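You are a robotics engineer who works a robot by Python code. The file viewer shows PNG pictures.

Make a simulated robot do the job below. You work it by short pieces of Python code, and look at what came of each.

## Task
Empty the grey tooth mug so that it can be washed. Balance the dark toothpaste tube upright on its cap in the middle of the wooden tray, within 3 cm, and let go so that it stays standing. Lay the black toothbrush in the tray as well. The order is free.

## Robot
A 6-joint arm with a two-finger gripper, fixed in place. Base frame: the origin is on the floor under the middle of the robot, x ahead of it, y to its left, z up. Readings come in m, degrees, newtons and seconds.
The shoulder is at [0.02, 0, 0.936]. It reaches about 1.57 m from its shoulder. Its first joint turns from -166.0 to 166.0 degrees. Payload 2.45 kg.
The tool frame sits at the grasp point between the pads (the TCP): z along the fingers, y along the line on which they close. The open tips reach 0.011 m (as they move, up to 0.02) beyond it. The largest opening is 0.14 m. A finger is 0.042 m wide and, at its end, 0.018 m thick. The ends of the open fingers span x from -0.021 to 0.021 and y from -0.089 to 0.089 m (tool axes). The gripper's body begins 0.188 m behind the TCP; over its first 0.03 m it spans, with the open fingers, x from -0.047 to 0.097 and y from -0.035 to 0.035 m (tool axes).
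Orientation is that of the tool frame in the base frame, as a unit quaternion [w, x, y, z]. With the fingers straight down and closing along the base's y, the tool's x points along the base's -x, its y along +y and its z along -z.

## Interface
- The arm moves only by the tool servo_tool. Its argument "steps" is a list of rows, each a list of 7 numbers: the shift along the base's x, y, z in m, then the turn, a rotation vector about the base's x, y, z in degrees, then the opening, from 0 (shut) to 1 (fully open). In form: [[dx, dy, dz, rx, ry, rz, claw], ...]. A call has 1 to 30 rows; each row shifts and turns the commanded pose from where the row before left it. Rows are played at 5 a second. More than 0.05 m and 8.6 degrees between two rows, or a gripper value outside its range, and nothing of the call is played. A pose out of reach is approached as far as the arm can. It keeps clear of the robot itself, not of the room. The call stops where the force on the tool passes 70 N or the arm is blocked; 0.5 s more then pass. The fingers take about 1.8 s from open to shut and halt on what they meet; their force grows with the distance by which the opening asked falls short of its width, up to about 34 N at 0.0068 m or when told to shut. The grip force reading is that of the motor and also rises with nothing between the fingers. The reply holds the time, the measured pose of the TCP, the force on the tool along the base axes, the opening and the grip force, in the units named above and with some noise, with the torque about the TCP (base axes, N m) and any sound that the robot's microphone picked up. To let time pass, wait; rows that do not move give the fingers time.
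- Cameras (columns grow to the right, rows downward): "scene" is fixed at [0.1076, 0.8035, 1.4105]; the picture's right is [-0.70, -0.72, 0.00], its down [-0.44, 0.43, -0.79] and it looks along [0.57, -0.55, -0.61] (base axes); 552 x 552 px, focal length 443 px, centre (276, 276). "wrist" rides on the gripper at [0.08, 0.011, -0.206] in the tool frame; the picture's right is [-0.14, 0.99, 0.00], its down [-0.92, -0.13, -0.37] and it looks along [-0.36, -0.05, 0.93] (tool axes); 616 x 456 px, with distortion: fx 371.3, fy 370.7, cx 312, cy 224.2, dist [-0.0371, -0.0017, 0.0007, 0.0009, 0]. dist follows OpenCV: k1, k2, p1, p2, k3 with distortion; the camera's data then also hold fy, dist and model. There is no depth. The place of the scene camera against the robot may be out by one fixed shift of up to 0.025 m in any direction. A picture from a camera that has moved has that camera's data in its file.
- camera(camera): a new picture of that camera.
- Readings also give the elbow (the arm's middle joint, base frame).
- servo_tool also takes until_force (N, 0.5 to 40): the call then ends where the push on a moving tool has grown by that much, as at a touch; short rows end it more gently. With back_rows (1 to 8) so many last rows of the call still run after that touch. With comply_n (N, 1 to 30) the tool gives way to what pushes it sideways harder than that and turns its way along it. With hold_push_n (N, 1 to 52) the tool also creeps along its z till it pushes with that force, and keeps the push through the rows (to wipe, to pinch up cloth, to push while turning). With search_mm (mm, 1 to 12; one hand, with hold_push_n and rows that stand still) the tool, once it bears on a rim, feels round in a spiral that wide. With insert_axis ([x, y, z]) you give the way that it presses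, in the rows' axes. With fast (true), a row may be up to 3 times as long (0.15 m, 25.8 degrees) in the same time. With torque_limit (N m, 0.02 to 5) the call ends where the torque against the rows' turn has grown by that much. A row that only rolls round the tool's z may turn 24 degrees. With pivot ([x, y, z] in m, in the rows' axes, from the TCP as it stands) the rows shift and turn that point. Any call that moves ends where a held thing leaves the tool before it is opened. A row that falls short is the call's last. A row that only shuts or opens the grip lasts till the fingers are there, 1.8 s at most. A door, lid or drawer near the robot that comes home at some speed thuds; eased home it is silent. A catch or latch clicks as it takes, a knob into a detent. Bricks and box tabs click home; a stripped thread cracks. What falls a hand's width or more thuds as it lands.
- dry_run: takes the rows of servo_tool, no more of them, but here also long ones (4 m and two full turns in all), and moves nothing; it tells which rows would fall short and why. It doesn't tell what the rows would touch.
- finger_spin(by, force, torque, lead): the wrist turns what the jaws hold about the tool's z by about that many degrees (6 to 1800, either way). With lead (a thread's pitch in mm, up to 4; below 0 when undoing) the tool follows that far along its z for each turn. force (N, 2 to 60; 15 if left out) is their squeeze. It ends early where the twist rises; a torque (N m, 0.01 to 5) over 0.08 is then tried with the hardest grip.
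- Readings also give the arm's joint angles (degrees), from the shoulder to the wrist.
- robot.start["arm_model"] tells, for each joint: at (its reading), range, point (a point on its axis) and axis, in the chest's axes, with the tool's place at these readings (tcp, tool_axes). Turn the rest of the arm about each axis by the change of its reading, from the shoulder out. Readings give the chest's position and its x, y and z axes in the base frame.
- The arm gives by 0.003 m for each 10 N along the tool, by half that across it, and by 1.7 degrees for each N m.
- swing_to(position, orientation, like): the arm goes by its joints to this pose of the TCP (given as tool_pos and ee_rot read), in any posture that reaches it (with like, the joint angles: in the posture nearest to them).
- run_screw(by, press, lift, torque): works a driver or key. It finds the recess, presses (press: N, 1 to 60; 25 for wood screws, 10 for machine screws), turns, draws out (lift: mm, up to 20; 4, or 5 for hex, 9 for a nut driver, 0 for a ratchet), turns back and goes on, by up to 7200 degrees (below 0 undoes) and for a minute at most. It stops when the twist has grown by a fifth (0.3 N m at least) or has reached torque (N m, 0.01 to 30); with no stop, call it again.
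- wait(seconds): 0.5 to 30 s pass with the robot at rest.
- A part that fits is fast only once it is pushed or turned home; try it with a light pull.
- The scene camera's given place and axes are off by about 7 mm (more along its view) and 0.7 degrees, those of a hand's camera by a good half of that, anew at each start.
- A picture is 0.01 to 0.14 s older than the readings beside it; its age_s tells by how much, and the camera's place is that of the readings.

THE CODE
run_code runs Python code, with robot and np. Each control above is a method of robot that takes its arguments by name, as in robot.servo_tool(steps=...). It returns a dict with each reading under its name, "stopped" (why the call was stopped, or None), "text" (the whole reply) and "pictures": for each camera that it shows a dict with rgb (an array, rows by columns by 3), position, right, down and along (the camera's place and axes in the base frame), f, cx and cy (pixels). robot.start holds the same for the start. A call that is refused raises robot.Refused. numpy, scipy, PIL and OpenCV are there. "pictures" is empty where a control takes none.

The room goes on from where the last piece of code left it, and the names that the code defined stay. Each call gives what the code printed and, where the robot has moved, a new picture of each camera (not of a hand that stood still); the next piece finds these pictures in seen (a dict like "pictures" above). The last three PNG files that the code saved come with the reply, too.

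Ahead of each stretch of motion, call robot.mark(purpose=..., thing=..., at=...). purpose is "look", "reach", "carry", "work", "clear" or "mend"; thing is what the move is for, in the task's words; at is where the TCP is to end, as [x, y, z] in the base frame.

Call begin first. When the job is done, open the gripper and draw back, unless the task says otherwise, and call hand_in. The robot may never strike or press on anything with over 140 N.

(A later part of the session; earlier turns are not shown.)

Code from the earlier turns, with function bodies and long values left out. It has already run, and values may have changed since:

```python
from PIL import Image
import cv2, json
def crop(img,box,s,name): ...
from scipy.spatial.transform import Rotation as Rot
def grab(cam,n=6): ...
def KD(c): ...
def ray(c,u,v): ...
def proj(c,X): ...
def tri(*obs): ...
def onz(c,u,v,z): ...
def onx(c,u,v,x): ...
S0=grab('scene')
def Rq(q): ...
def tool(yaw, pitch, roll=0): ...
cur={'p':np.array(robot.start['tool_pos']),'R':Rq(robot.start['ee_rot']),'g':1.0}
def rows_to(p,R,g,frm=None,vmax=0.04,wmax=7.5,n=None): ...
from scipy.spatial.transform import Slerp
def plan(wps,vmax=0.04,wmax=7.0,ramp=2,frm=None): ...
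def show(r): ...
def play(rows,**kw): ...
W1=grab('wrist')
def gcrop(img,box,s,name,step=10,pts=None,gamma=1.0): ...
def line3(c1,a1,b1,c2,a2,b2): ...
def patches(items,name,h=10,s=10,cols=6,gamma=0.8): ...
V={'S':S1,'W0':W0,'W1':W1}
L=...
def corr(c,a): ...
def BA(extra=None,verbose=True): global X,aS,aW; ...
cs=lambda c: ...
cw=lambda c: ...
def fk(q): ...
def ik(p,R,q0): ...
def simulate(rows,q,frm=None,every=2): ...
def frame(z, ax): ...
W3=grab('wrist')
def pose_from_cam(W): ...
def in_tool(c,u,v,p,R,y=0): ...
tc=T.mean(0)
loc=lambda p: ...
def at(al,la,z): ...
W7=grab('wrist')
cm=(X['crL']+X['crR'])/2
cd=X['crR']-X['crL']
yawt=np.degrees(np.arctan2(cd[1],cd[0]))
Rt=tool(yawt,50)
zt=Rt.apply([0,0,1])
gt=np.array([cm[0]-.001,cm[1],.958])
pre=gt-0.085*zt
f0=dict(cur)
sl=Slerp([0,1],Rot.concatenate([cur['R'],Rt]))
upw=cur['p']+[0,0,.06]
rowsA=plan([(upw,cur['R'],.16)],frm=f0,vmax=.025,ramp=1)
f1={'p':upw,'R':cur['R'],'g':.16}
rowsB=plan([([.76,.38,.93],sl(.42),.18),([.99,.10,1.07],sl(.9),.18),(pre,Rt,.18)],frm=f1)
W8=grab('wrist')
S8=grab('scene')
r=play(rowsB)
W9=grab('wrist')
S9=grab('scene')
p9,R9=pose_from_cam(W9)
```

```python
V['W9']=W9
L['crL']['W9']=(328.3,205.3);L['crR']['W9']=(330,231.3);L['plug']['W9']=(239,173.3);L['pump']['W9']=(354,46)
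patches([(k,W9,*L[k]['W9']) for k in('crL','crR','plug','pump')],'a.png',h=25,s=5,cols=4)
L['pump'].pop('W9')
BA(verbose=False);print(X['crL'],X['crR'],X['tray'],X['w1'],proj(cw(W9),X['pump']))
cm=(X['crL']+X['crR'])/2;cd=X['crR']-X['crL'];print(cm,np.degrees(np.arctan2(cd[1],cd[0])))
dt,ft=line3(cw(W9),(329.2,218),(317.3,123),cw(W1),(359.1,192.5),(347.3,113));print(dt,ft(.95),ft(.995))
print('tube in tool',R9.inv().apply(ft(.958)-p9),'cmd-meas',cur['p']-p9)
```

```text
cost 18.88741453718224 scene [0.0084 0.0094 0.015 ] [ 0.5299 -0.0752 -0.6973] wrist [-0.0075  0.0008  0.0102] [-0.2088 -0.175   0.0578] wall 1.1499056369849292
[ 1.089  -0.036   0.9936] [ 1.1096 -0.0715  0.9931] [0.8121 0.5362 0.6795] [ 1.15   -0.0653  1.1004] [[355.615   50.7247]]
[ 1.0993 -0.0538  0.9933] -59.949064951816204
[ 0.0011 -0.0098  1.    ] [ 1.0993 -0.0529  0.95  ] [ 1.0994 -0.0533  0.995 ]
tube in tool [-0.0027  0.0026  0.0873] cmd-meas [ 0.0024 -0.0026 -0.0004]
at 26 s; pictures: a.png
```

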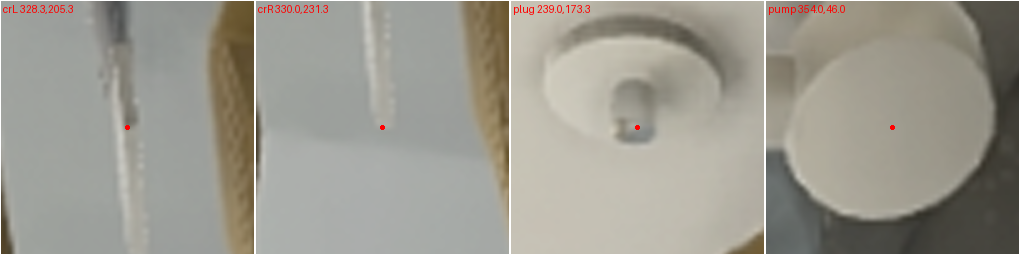

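```python
Rt=tool(-59.5,50);gt=np.array([1.0992,-0.0532,.957])
robot.mark(purpose='reach',thing='dark toothpaste tube',at=gt.tolist())
r=play(plan([(gt,Rt,.18)],vmax=.017,ramp=1)+[[0,0,0,0,0,0,.18]])
W10=grab('wrist');S10=grab('scene');p10,R10=pose_from_cam(W10)
print(p10,R10.inv().apply(ft(.957)-p10))
gcrop(W10['rgb'],(240,80,420,300),5,'a.png',step=10,gamma=0.7)
gcrop(S10['rgb'],(205,80,295,170),10,'b.png')
```

```text
time_s: 27.8
tool_pos: [1.0991, -0.0525, 0.9571]
ee_rot: [0.297, 0.465, 0.817, -0.167]
force: [1.0, 0.4, 0.1]
wrist_torque: [0.01, -0.04, 0.0]
gripper_width: 0.0257
finger_force: 0.1
joint angles: [-7.2, 41.1, 0.0, 79.8, -47.6, 52.3, 94.2]
elbow: [0.51, 0.0647, 1.4321]
joints allow a turn about the tool's z of: [70.0, -260.0]
chest position: [-0.0098, 0.0001, 0.9381]
chest axes: [[1.0, 0.0, 0.0095], [0.0, 1.0, 0.0], [-0.0095, 0.0, 1.0]]
[ 1.0987 -0.0507  0.9567] [-0.002  -0.0006  0.0012]
at 28 s; pictures: scene, wrist, a.png, b.png
```

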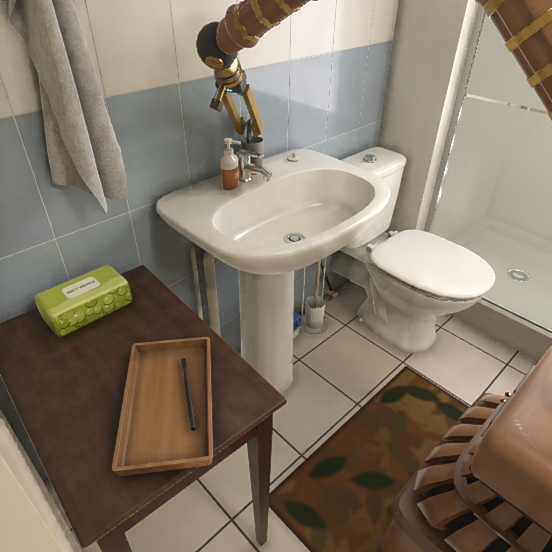

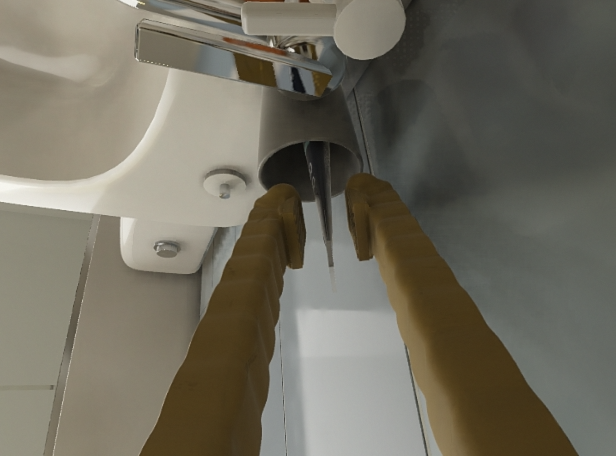

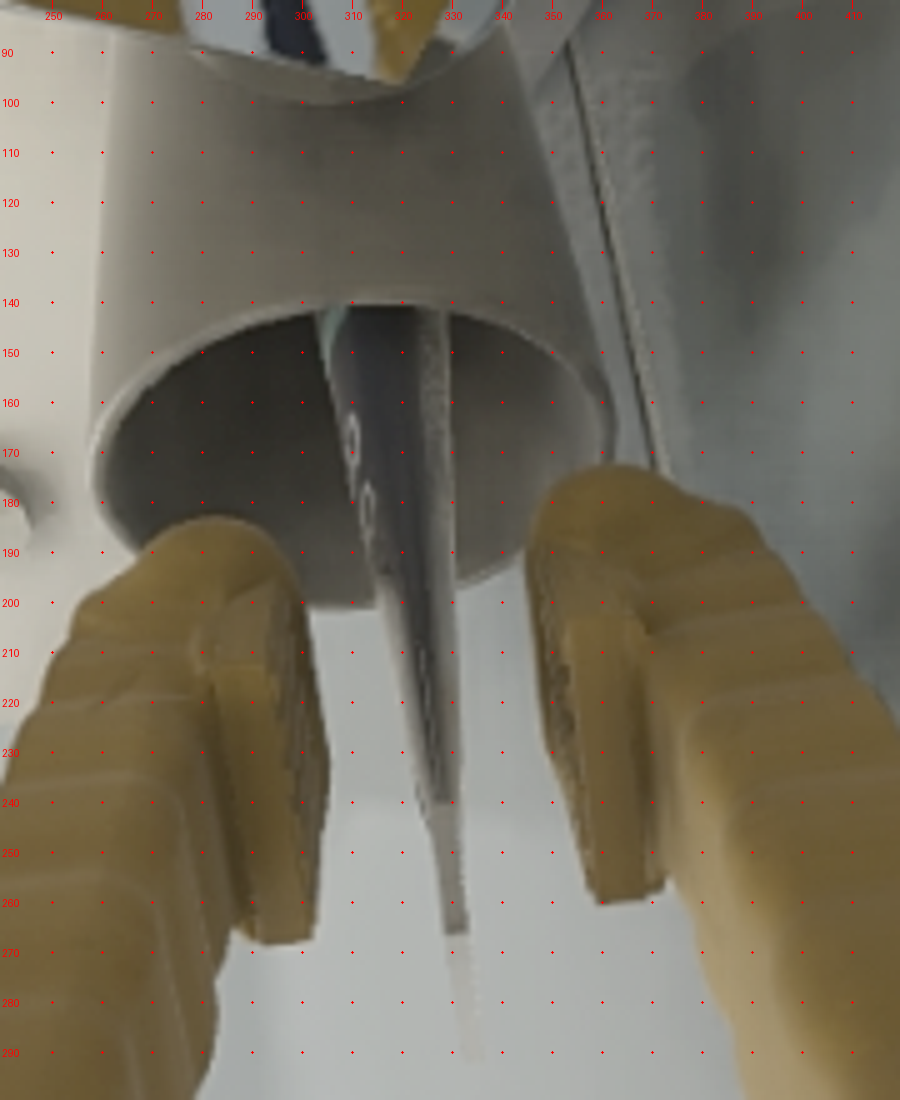

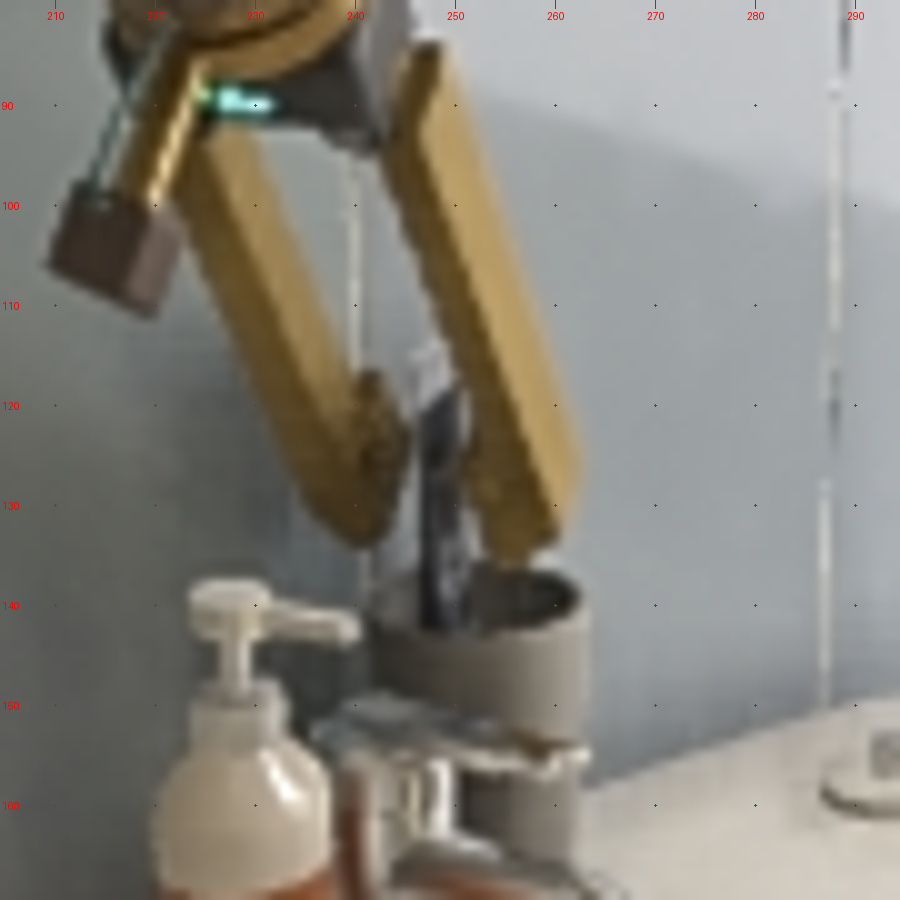

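```python
r=play([[0,0,0,0,0,0,0.03]])
W11=grab('wrist');S11=grab('scene');p11,R11=pose_from_cam(W11)
gcrop(W11['rgb'],(240,80,420,320),5,'a.png',step=10,gamma=0.7)
gcrop(S11['rgb'],(205,80,295,170),10,'b.png')
```

```text
time_s: 28.8
tool_pos: [1.0995, -0.0523, 0.957]
ee_rot: [0.296, 0.468, 0.815, -0.168]
force: [0.1, 0.3, -0.1]
mean force: [0.25, -0.19, -0.19]
wrist_torque: [0.05, 0.0, -0.01]
gripper_width: 0.0093
finger_force: 23.5
joint angles: [-7.2, 41.2, 0.0, 79.6, -47.6, 52.6, 94.6]
elbow: [0.5152, 0.064, 1.43]
joints allow a turn about the tool's z of: [70.0, -260.0]
chest position: [-0.0098, 0.0001, 0.9381]
chest axes: [[1.0, 0.0, 0.0095], [0.0, 1.0, 0.0], [-0.0095, 0.0, 1.0]]
at 29 s; pictures: scene, wrist, a.png, b.png
```

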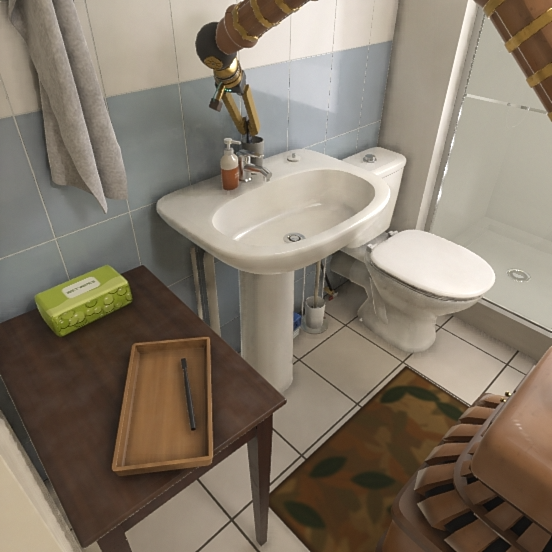

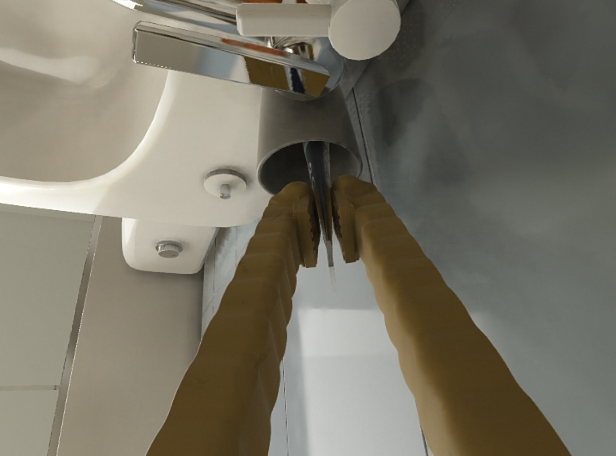

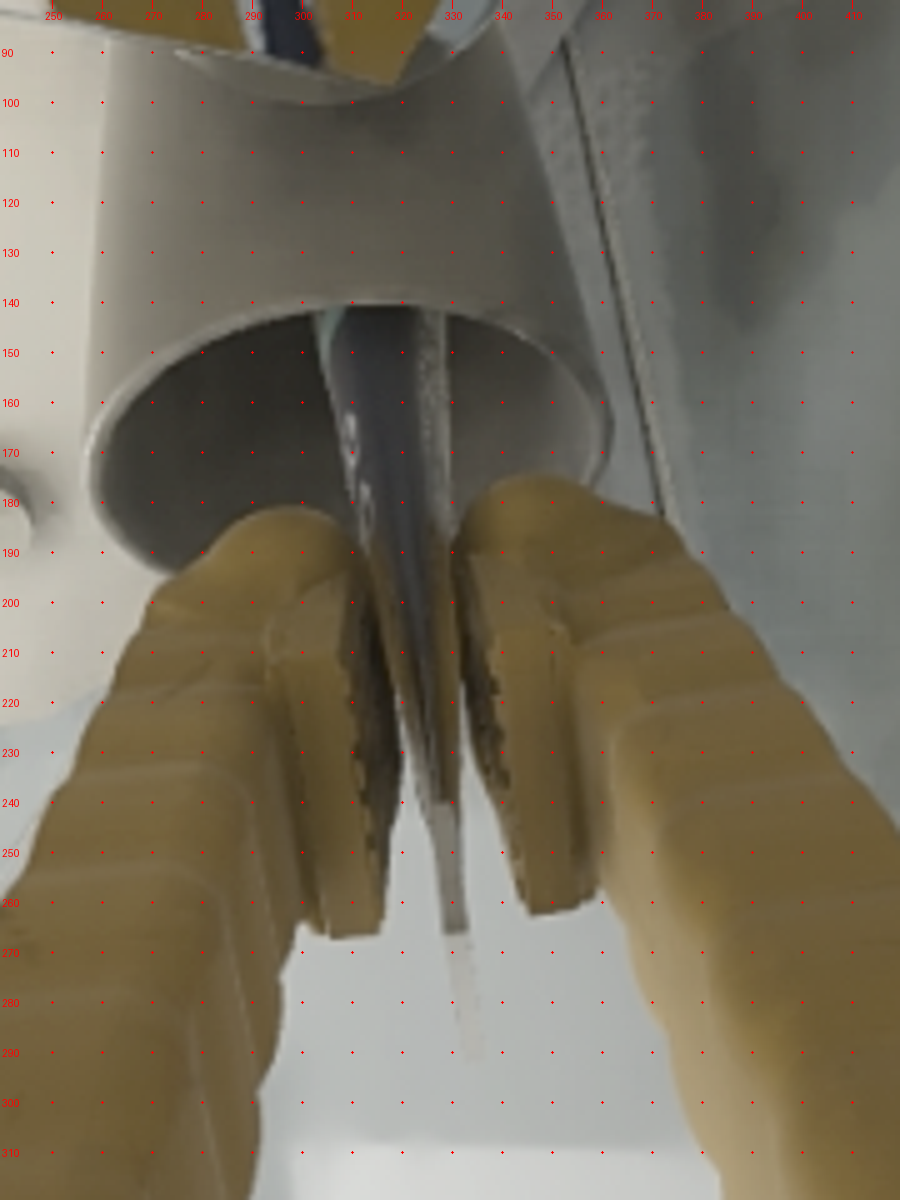

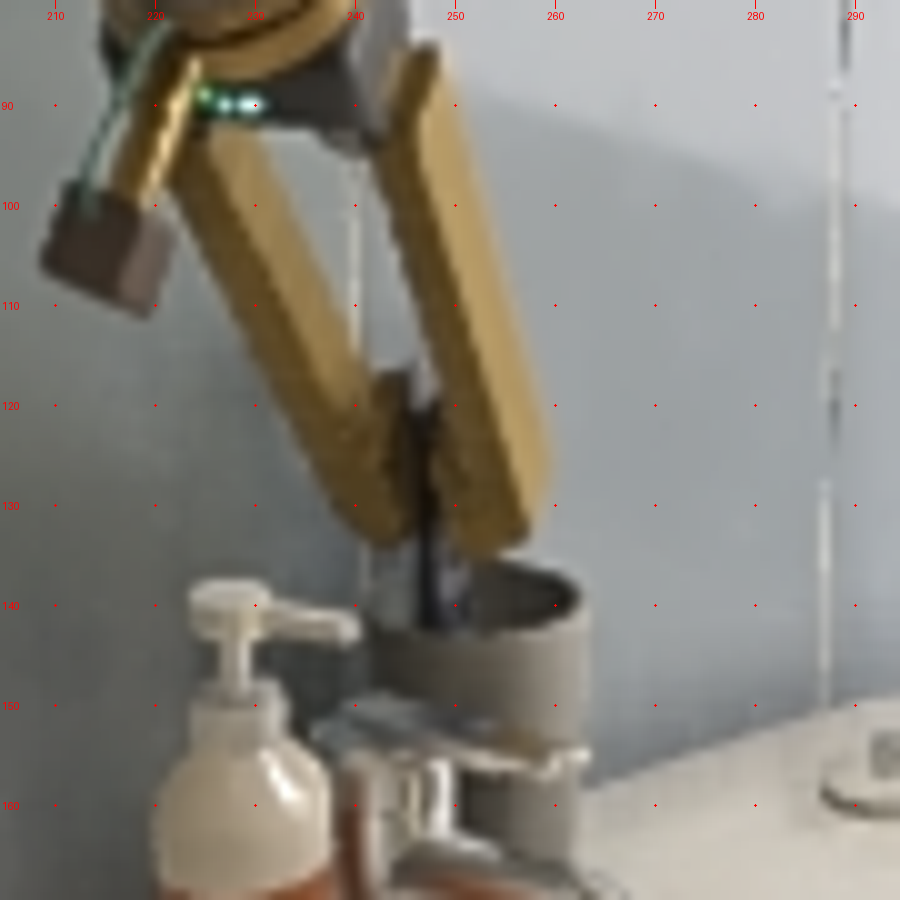

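```python
up=gt+[0,-.005,.135]
robot.mark(purpose='carry',thing='dark toothpaste tube',at=up.tolist())
r=play(plan([(up,Rt,.03)],vmax=.022))
W12=grab('wrist');S12=grab('scene');p12,R12=pose_from_cam(W12)
gcrop(W12['rgb'],(220,20,420,320),4,'a.png',step=10,gamma=0.7)
gcrop(S12['rgb'],(205,50,295,170),9,'b.png')
```

```text
time_s: 30.9
tool_pos: [1.0997, -0.0574, 1.0908]
ee_rot: [0.297, 0.468, 0.815, -0.167]
force: [0.0, -0.5, 0.6]
wrist_torque: [0.0, -0.02, -0.04]
gripper_width: 0.0093
finger_force: 23.6
joint angles: [-6.9, 37.1, 0.0, 72.5, -42.3, 60.3, 84.8]
elbow: [0.4759, 0.0555, 1.4675]
joints allow a turn about the tool's z of: [80.0, -250.0]
chest position: [-0.0098, 0.0001, 0.9381]
chest axes: [[1.0, 0.0, 0.0095], [0.0, 1.0, 0.0], [-0.0095, 0.0, 1.0]]
at 31 s; pictures: scene, wrist, a.png, b.png
```

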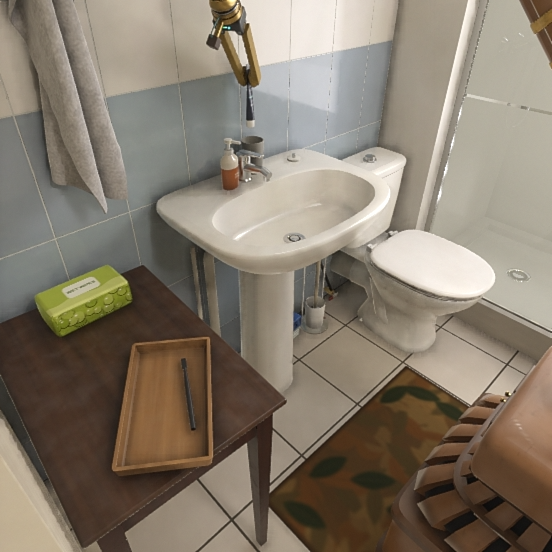

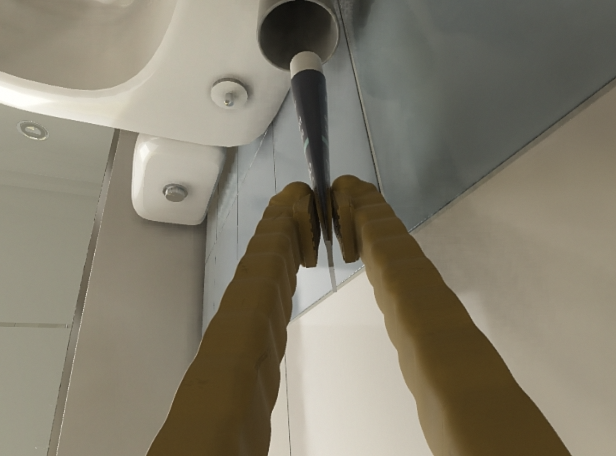

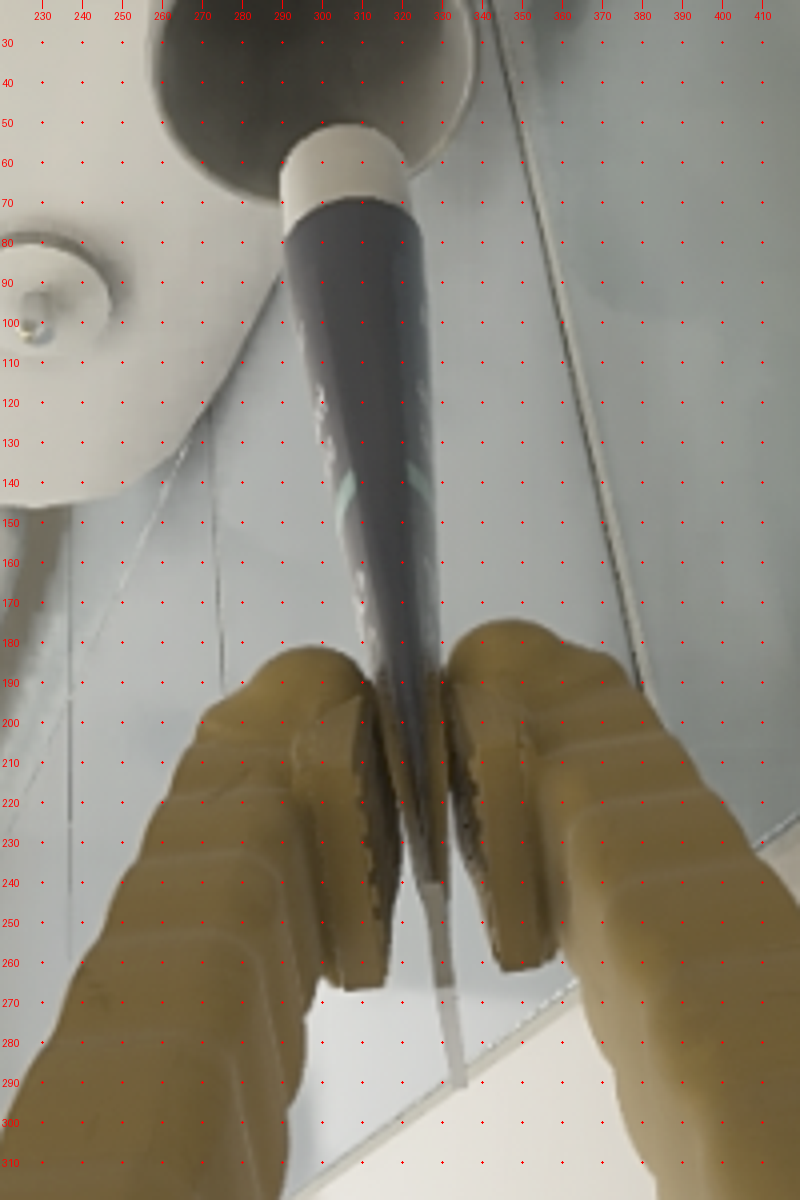

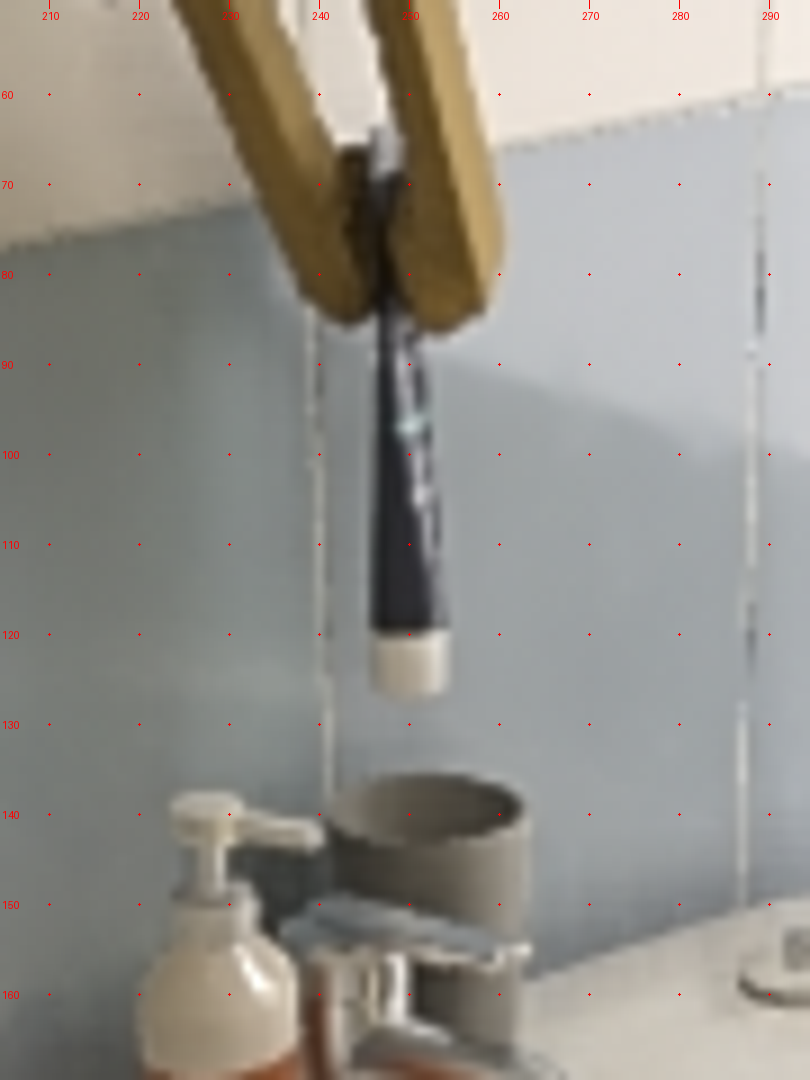

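```python
cb=tri((cs(S12),250,125.6),(cw(W12),305.5,63));print(cb,cb[0]-p12)
o,d=ray(cw(W12),305.5,63); ax0=p12+R12.apply(R11.inv().apply(ft(.957)-p11));print(ax0)
hd=Rt.apply([0,0,1])*[1,1,0];hd/=np.linalg.norm(hd);print(o+d*((ax0-o)@hd)/(d@hd)-p12)
o,d=ray(cs(S12),250,125.6);print(o+d*((ax0-o)@hd)/(d@hd)-p12)
patches([('a',W8,289,84),('b',W8,460,74.5),('a',W7,277,30),('b',W7,477.5,14)],'a.png',cols=4)
zr=X['tray'][2]
T=np.array([onz(cs(S12),u,v,zr) for u,v in [(135.6,344.8),(206.7,338.5),(208.6,455.2),(116.5,466.2)]]);print(T,T.mean(0),tc)
print(onz(cw(W8),289,84,zr),onz(cw(W8),460,74.5,zr))
print('tray moved?',np.abs(cv2.phaseCorrelate(S0['rgb'][330:480,100:175,0].astype(float),S12['rgb'][330:480,100:175,0].astype(float))[0]))
tc=(tc+T.mean(0))/2
Rp=tool(10,50);ab=at(0,.003,.658+.135+.035)
sl=Slerp([0,1],Rot.concatenate([Rt,Rp]))
rows=plan([([.98,-.045,1.11],sl(.1),.03),([.74,.32,1.03],sl(.65),.03),(ab+[.008,-.025,.06],sl(.97),.03),(ab,Rp,.03)],vmax=.036,ramp=4);print(len(rows))
q,f=simulate(rows,r['joint angles'])
print(robot.dry_run(steps=rows)['text'])
```

```text
(array([ 1.0981, -0.0568,  0.9584]), [0.0005, 0.0005]) [-0.0002  0.0007 -0.1339]
[ 1.0981 -0.0584  1.092 ]
[ 0.0009 -0.0003 -0.1362]
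[ 0.0005 -0.0005 -0.1342]
[[0.8123 0.5363 0.6795]
 [0.7206 0.4108 0.6795]
 [0.49   0.5786 0.6795]
 [0.5812 0.704  0.6795]] [0.651  0.5574 0.6795] [0.655  0.5557 0.6796]
[0.4919 0.5795 0.6795] [0.583  0.7049 0.6795]
tray moved? [0.2389 0.2346]
29
0 [ 1.091 -0.058  1.094] [ -7.  35.  -0.  75. -43.  60.  85.] wrist [0.99 0.12 1.34]
2 [ 1.053 -0.056  1.101] [ -7.  31.   0.  81. -44.  57.  86.] wrist [0.94 0.12 1.35]
4 [ 0.99  -0.047  1.11 ] [ -8.  25.   0.  91. -45.  52.  86.] wrist [0.87 0.12 1.35]
6 [ 0.938 -0.026  1.108] [ -9.  20.   0.  99. -47.  47.  85.] wrist [0.8  0.13 1.35]
8 [0.892 0.02  1.101] [-12.  16.   0. 106. -49.  43.  86.] wrist [0.74 0.16 1.35]
10 [0.85  0.083 1.089] [-17.  14.   0. 111. -51.  41.  88.] wrist [0.68 0.2  1.33]
12 [0.813 0.155 1.074] [-23.  12.   0. 115. -53.  39.  90.] wrist [0.63 0.25 1.32]
14 [0.779 0.229 1.057] [-28.  12.   0. 117. -56.  37.  93.] wrist [0.59 0.31 1.3 ]
16 [0.75  0.298 1.037] [-34.  12.   0. 119. -58.  36.  96.] wrist [0.55 0.36 1.28]
18 [0.723 0.359 1.015] [-38.  13.   0. 120. -62.  33.  98.] wrist [0.52 0.4  1.26]
20 [0.699 0.424 0.982] [-43.  16.   0. 121. -67.  31. 103.] wrist [0.49 0.44 1.23]
22 [0.679 0.484 0.941] [-47.  19.   0. 122. -74.  28. 109.] wrist [0.47 0.48 1.19]
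24 [0.664 0.531 0.893] [-49.  23.   0. 122. -84.  25. 118.] wrist [0.46 0.5  1.14]
26 [0.657 0.552 0.849] [-50.  26.   0. 123. -93.  25. 127.] wrist [0.45 0.52 1.09]
28 [0.655 0.559 0.828] [-50.  28.   0. 123. -98.  25. 132.] wrist [0.45 0.52 1.07]
every row is in reach
at 31 s; pictures: scene, wrist, a.png
```

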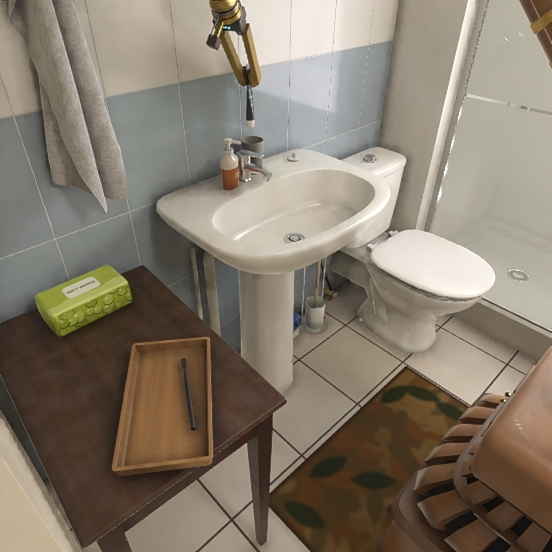

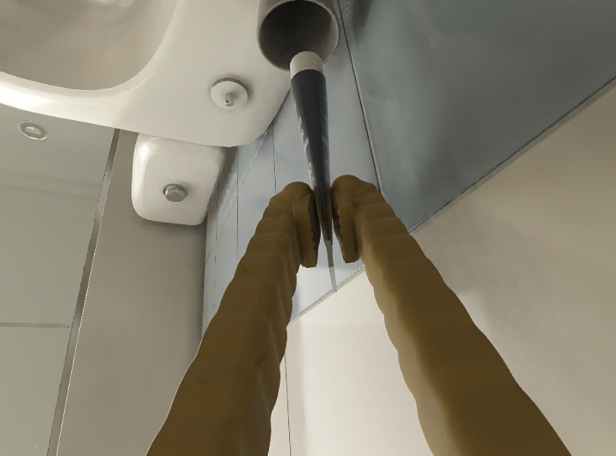

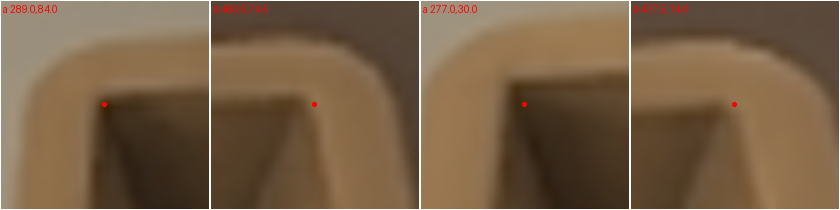

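```python
robot.mark(purpose='carry',thing='dark toothpaste tube',at=ab.tolist())
r=play(rows)
W13=grab('wrist');S13=grab('scene');p13,R13=pose_from_cam(W13)
gcrop(W13['rgb'],(220,10,420,310),4,'a.png',step=10,gamma=0.7,pts=proj(cw(W13),[p13+[0,0,z] for z in(-.134,-.1,-.05,0,.037)]))
gcrop(S13['rgb'],(90,280,230,480),6,'b.png',gamma=.7,pts=proj(cs(S13),[p13+[0,0,z] for z in(-.134,-.1,-.05,0,.037)]+[at(0,0,.658)]))
```

```text
time_s: 37.1
tool_pos: [0.6547, 0.5602, 0.828]
ee_rot: [0.342, -0.084, 0.935, 0.031]
force: [0.0, -0.2, -0.2]
wrist_torque: [0.01, -0.01, 0.01]
gripper_width: 0.0093
finger_force: 23.4
joint angles: [-49.8, 28.8, 0.0, 122.6, -98.6, 24.1, 132.1]
elbow: [0.264, 0.2906, 1.5272]
joints allow a turn about the tool's z of: [40.0, -300.0]
chest position: [-0.0098, 0.0002, 0.9381]
chest axes: [[1.0, 0.0, 0.0096], [0.0, 1.0, -0.0001], [-0.0096, 0.0001, 1.0]]
at 37 s; pictures: scene, wrist, a.png, b.png
```

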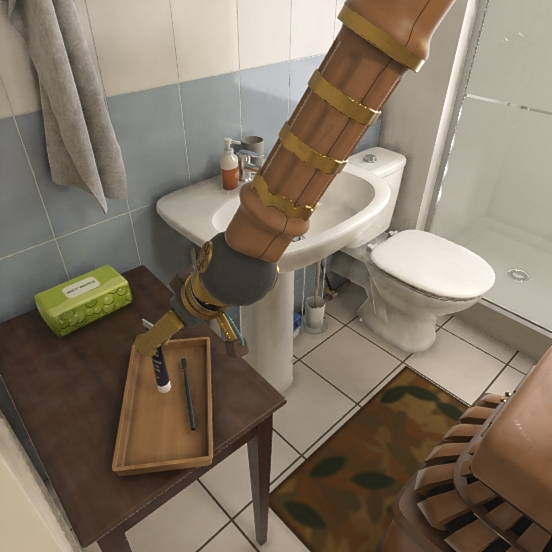

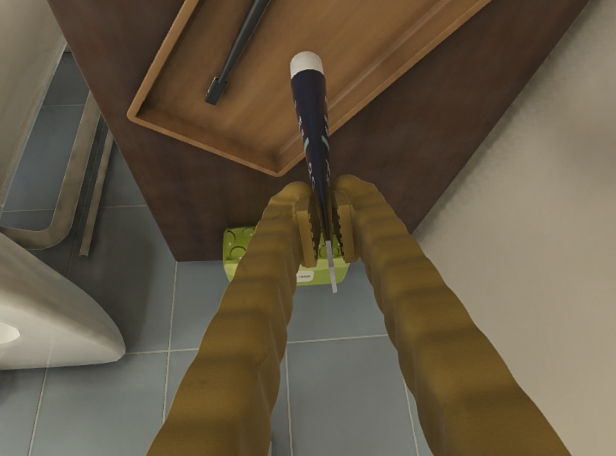

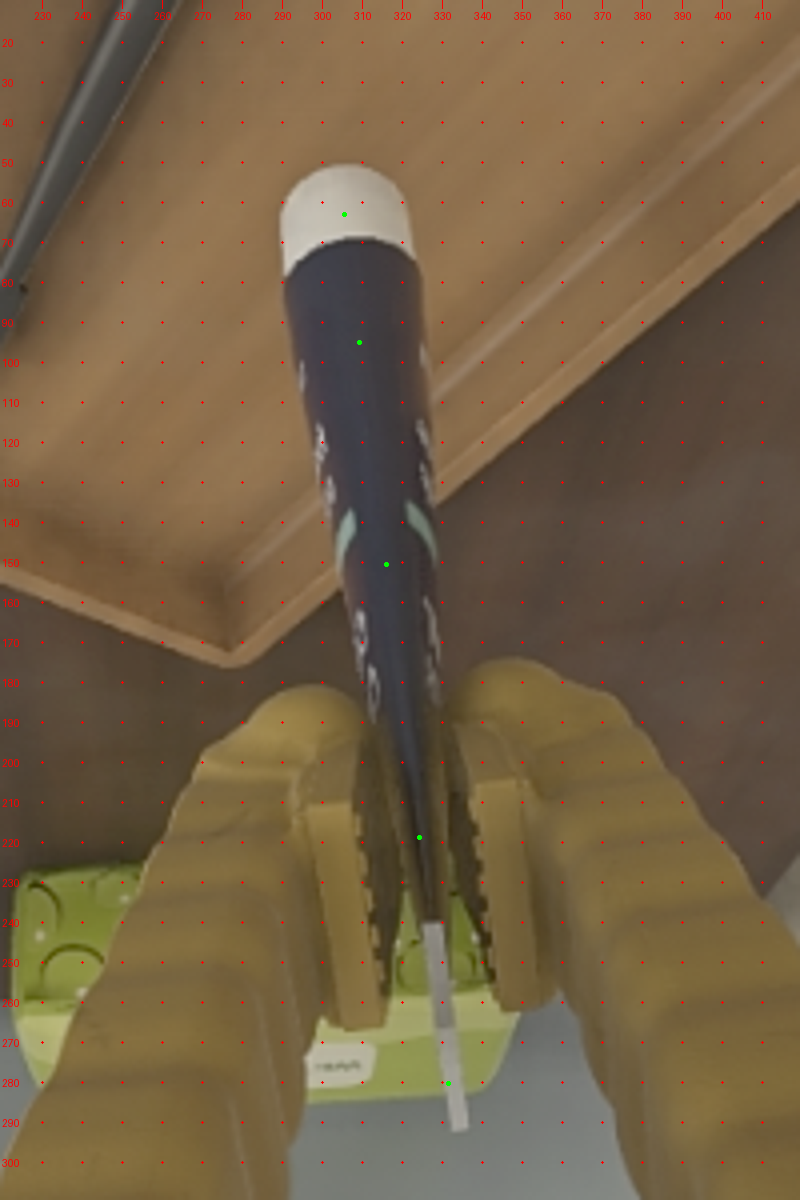

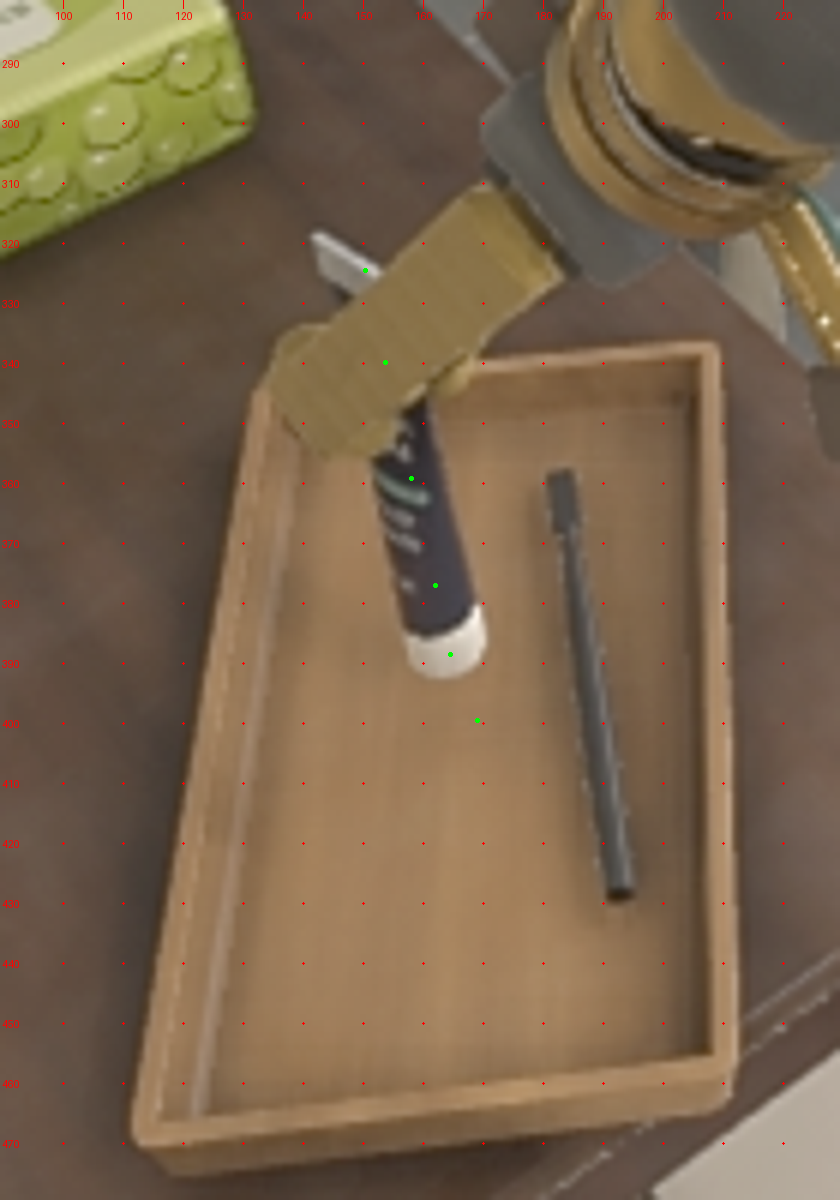

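```python
tp=at(0,.001,.801)
robot.mark(purpose='carry',thing='dark toothpaste tube',at=at(0,.001,.793).tolist())
rows=plan([(tp,Rp,.03)],vmax=.005,ramp=1)+[[0,0,-.001,0,0,0,.03]]*14
r=play(rows,until_force=2.0)
W14=grab('wrist');S14=grab('scene');p14,R14=pose_from_cam(W14);print(p14)
gcrop(W14['rgb'],(220,10,420,310),4,'a.png',step=10,gamma=0.7,pts=proj(cw(W14),[p14+[0,0,z] for z in(-.134,-.1,-.05,0,.037)]))
gcrop(S14['rgb'],(90,280,230,480),6,'b.png',gamma=.7,pts=proj(cs(S14),[p14+[0,0,z] for z in(-.134,-.1,-.05,0,.037)]))
```

```text
time_s: 41.0
tool_pos: [0.6542, 0.5586, 0.7936]
ee_rot: [0.34, -0.084, 0.936, 0.031]
force: [-0.4, 0.4, 1.1]
wrist_torque: [-0.08, 0.03, -0.01]
gripper_width: 0.0093
finger_force: 23.2
joint angles: [-49.8, 31.4, 0.0, 123.4, -106.1, 24.8, 140.3]
elbow: [0.2804, 0.3082, 1.5115]
joints allow a turn about the tool's z of: [30.0, -310.0]
chest position: [-0.0098, 0.0002, 0.9381]
chest axes: [[1.0, 0.0, 0.0095], [0.0, 1.0, -0.0001], [-0.0095, 0.0001, 1.0]]
stopped in row 17: the force on the tool changed by as much as was asked; the commanded pose now lies on the row's line, as far along as the tool got
[0.654  0.5588 0.7919]
at 41 s; pictures: scene, wrist, a.png, b.png
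```

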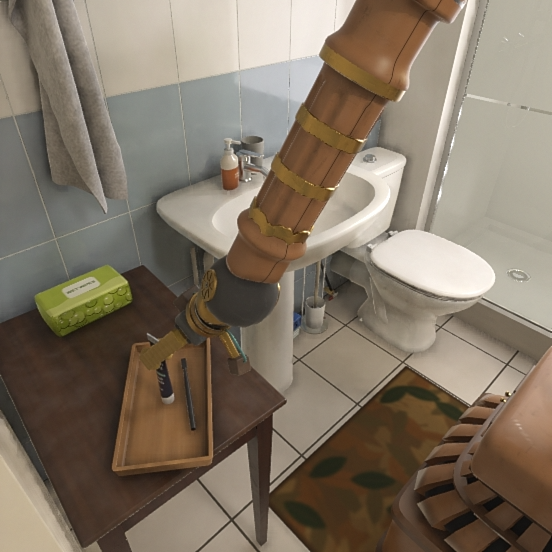

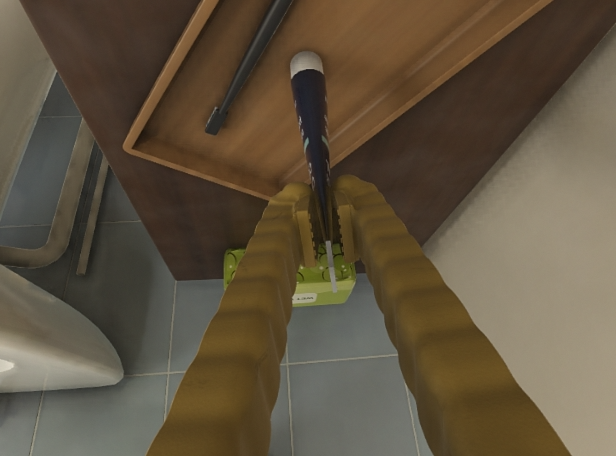

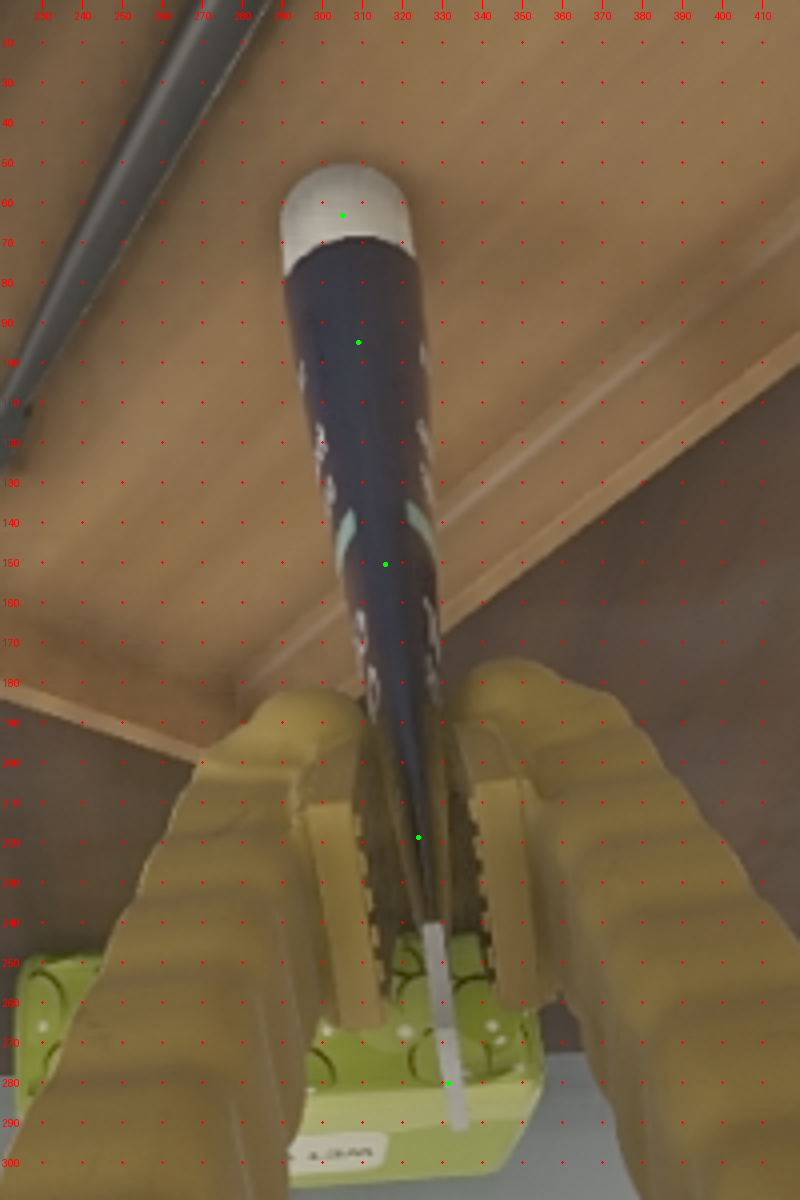

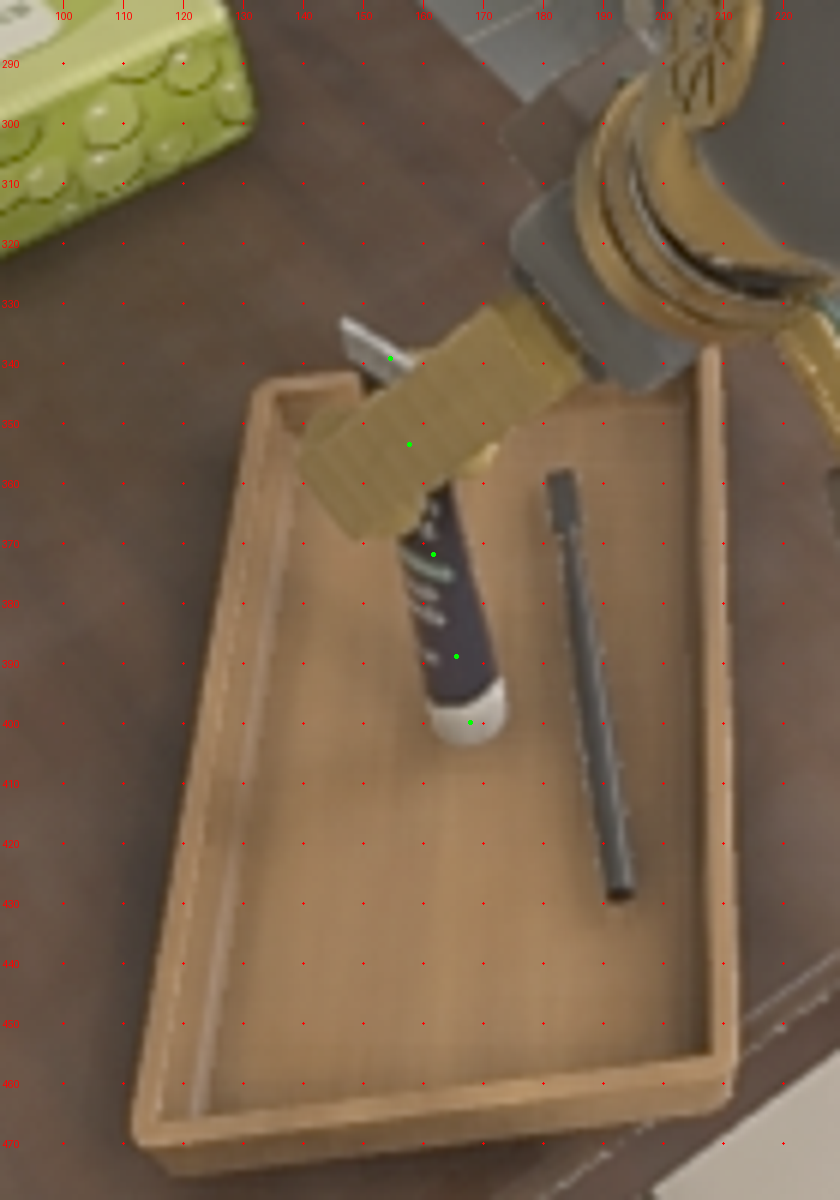

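```python
back=cur['p']-0.15*Rp.apply([0,0,1])
robot.mark(purpose='clear',thing='dark toothpaste tube',at=back.tolist())
r=play([[0,0,0,0,0,0,g_] for g_ in(.06,.085,.115,.17,.26,.36)])
W15=grab('wrist');S15=grab('scene')
gcrop(S15['rgb'],(90,280,230,480),6,'b.png',gamma=.7,pts=proj(cs(S14),[p14+[0,0,z] for z in(-.134,-.1,-.05,0,.037)]))
```

```text
time_s: 43.3
tool_pos: [0.6537, 0.5586, 0.7938]
ee_rot: [0.339, -0.082, 0.937, 0.03]
force: [-0.2, -0.2, -0.4]
mean force: [0.06, 0.08, 0.03]
wrist_torque: [0.01, 0.01, 0.0]
gripper_width: 0.0506
finger_force: 0.2
joint angles: [-49.8, 31.3, 0.0, 123.4, -105.6, 24.7, 139.8]
elbow: [0.2814, 0.3111, 1.5078]
joints allow a turn about the tool's z of: [30.0, -310.0]
chest position: [-0.0099, 0.0002, 0.9381]
chest axes: [[1.0, 0.0, 0.0096], [0.0, 1.0, -0.0001], [-0.0096, 0.0001, 1.0]]
at 43 s; pictures: scene, wrist, b.png
```

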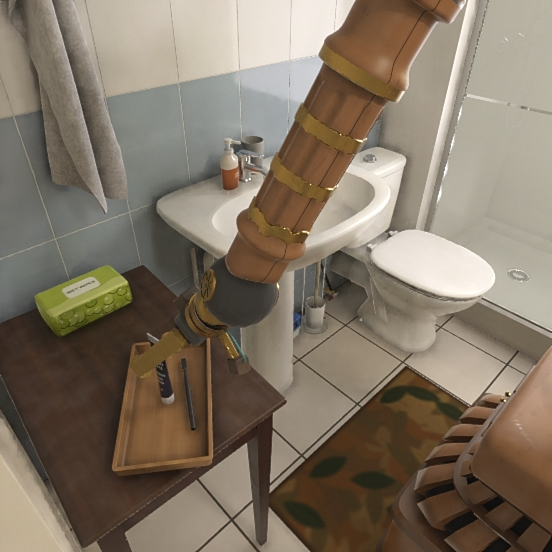

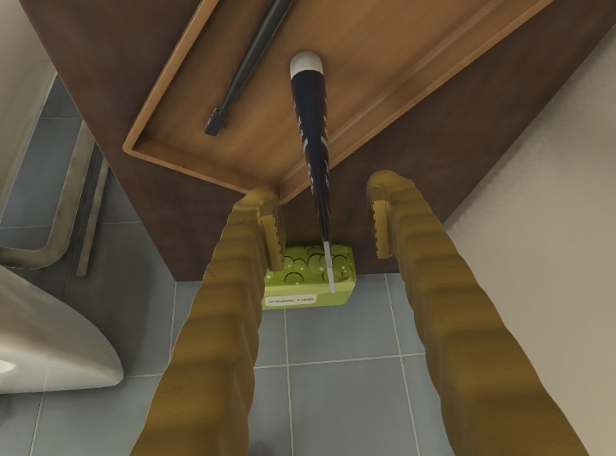

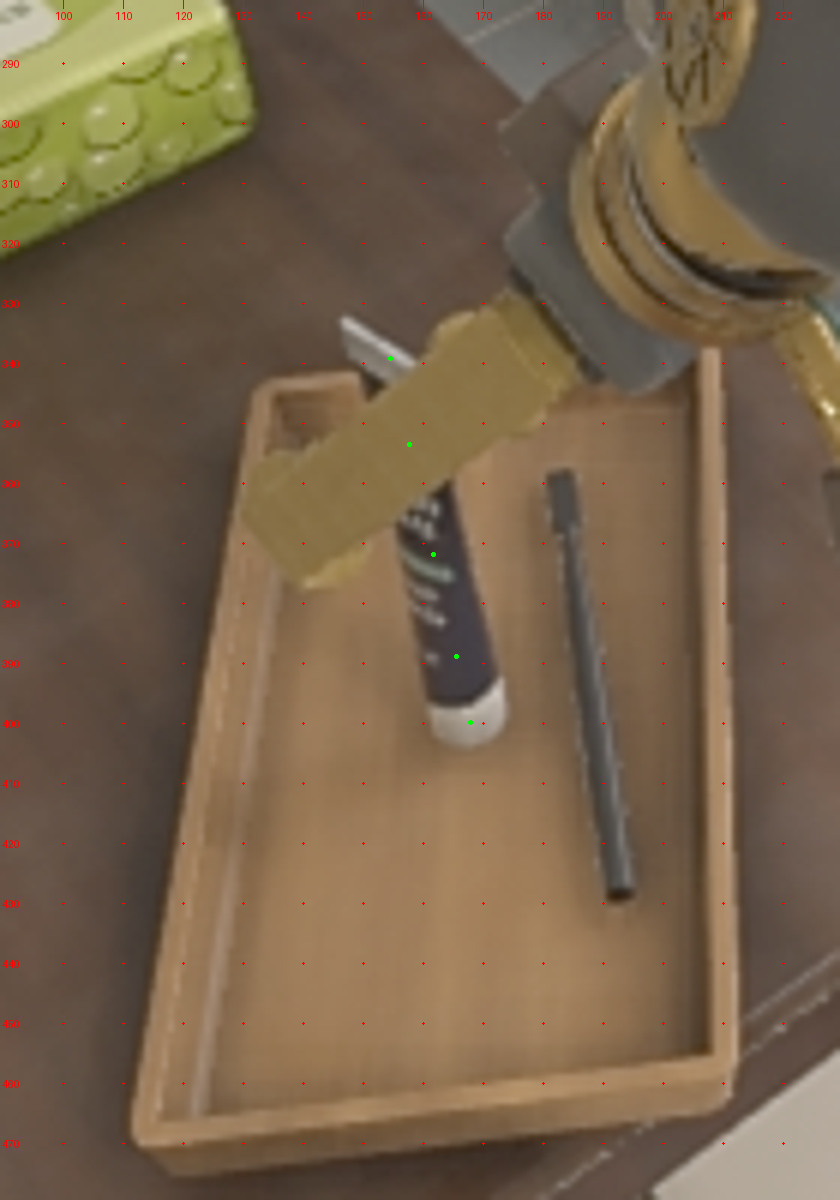

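```python
back=cur['p']-0.17*Rp.apply([0,0,1])+[0,0,.03]
robot.mark(purpose='clear',thing='dark toothpaste tube',at=back.tolist())
r=play(plan([(back,Rp,1.0)],vmax=.028))
W16=grab('wrist');S16=grab('scene')
gcrop(S16['rgb'],(90,280,230,480),6,'b.png',gamma=.7,pts=proj(cs(S16),[at(0,0,z) for z in(.658,.83)]))
gcrop(W16['rgb'],(120,0,520,300),3,'a.png',step=20,gamma=.7,pts=proj(cw(W16),[at(0,0,z) for z in(.658,.83)]))
Image.fromarray(np.hstack([S0['rgb'][100:200,210:310],S15['rgb'][100:200,210:310]])).resize((1200,600),Image.BICUBIC).save('c.png')
print('cap from tray middle',loc(onz(cs(S16),167.6,398.8,.658)))
```

```text
time_s: 45.2
tool_pos: [0.5465, 0.5404, 0.9533]
ee_rot: [0.342, -0.078, 0.936, 0.029]
force: [0.0, -1.1, -0.6]
wrist_torque: [0.0, 0.0, -0.01]
gripper_width: 0.1399
finger_force: 0.0
joint angles: [-56.5, 15.3, 0.0, 127.0, -74.8, 28.7, 112.3]
elbow: [0.1485, 0.1946, 1.6024]
joints allow a turn about the tool's z of: [60.0, -280.0]
chest position: [-0.0099, 0.0002, 0.9381]
chest axes: [[1.0, 0.0, 0.0096], [0.0, 1.0, -0.0001], [-0.0096, 0.0001, 1.0]]
cap from tray middle [0.0021 0.0031 0.658 ]
at 45 s; pictures: scene, wrist, b.png, a.png, c.png
```

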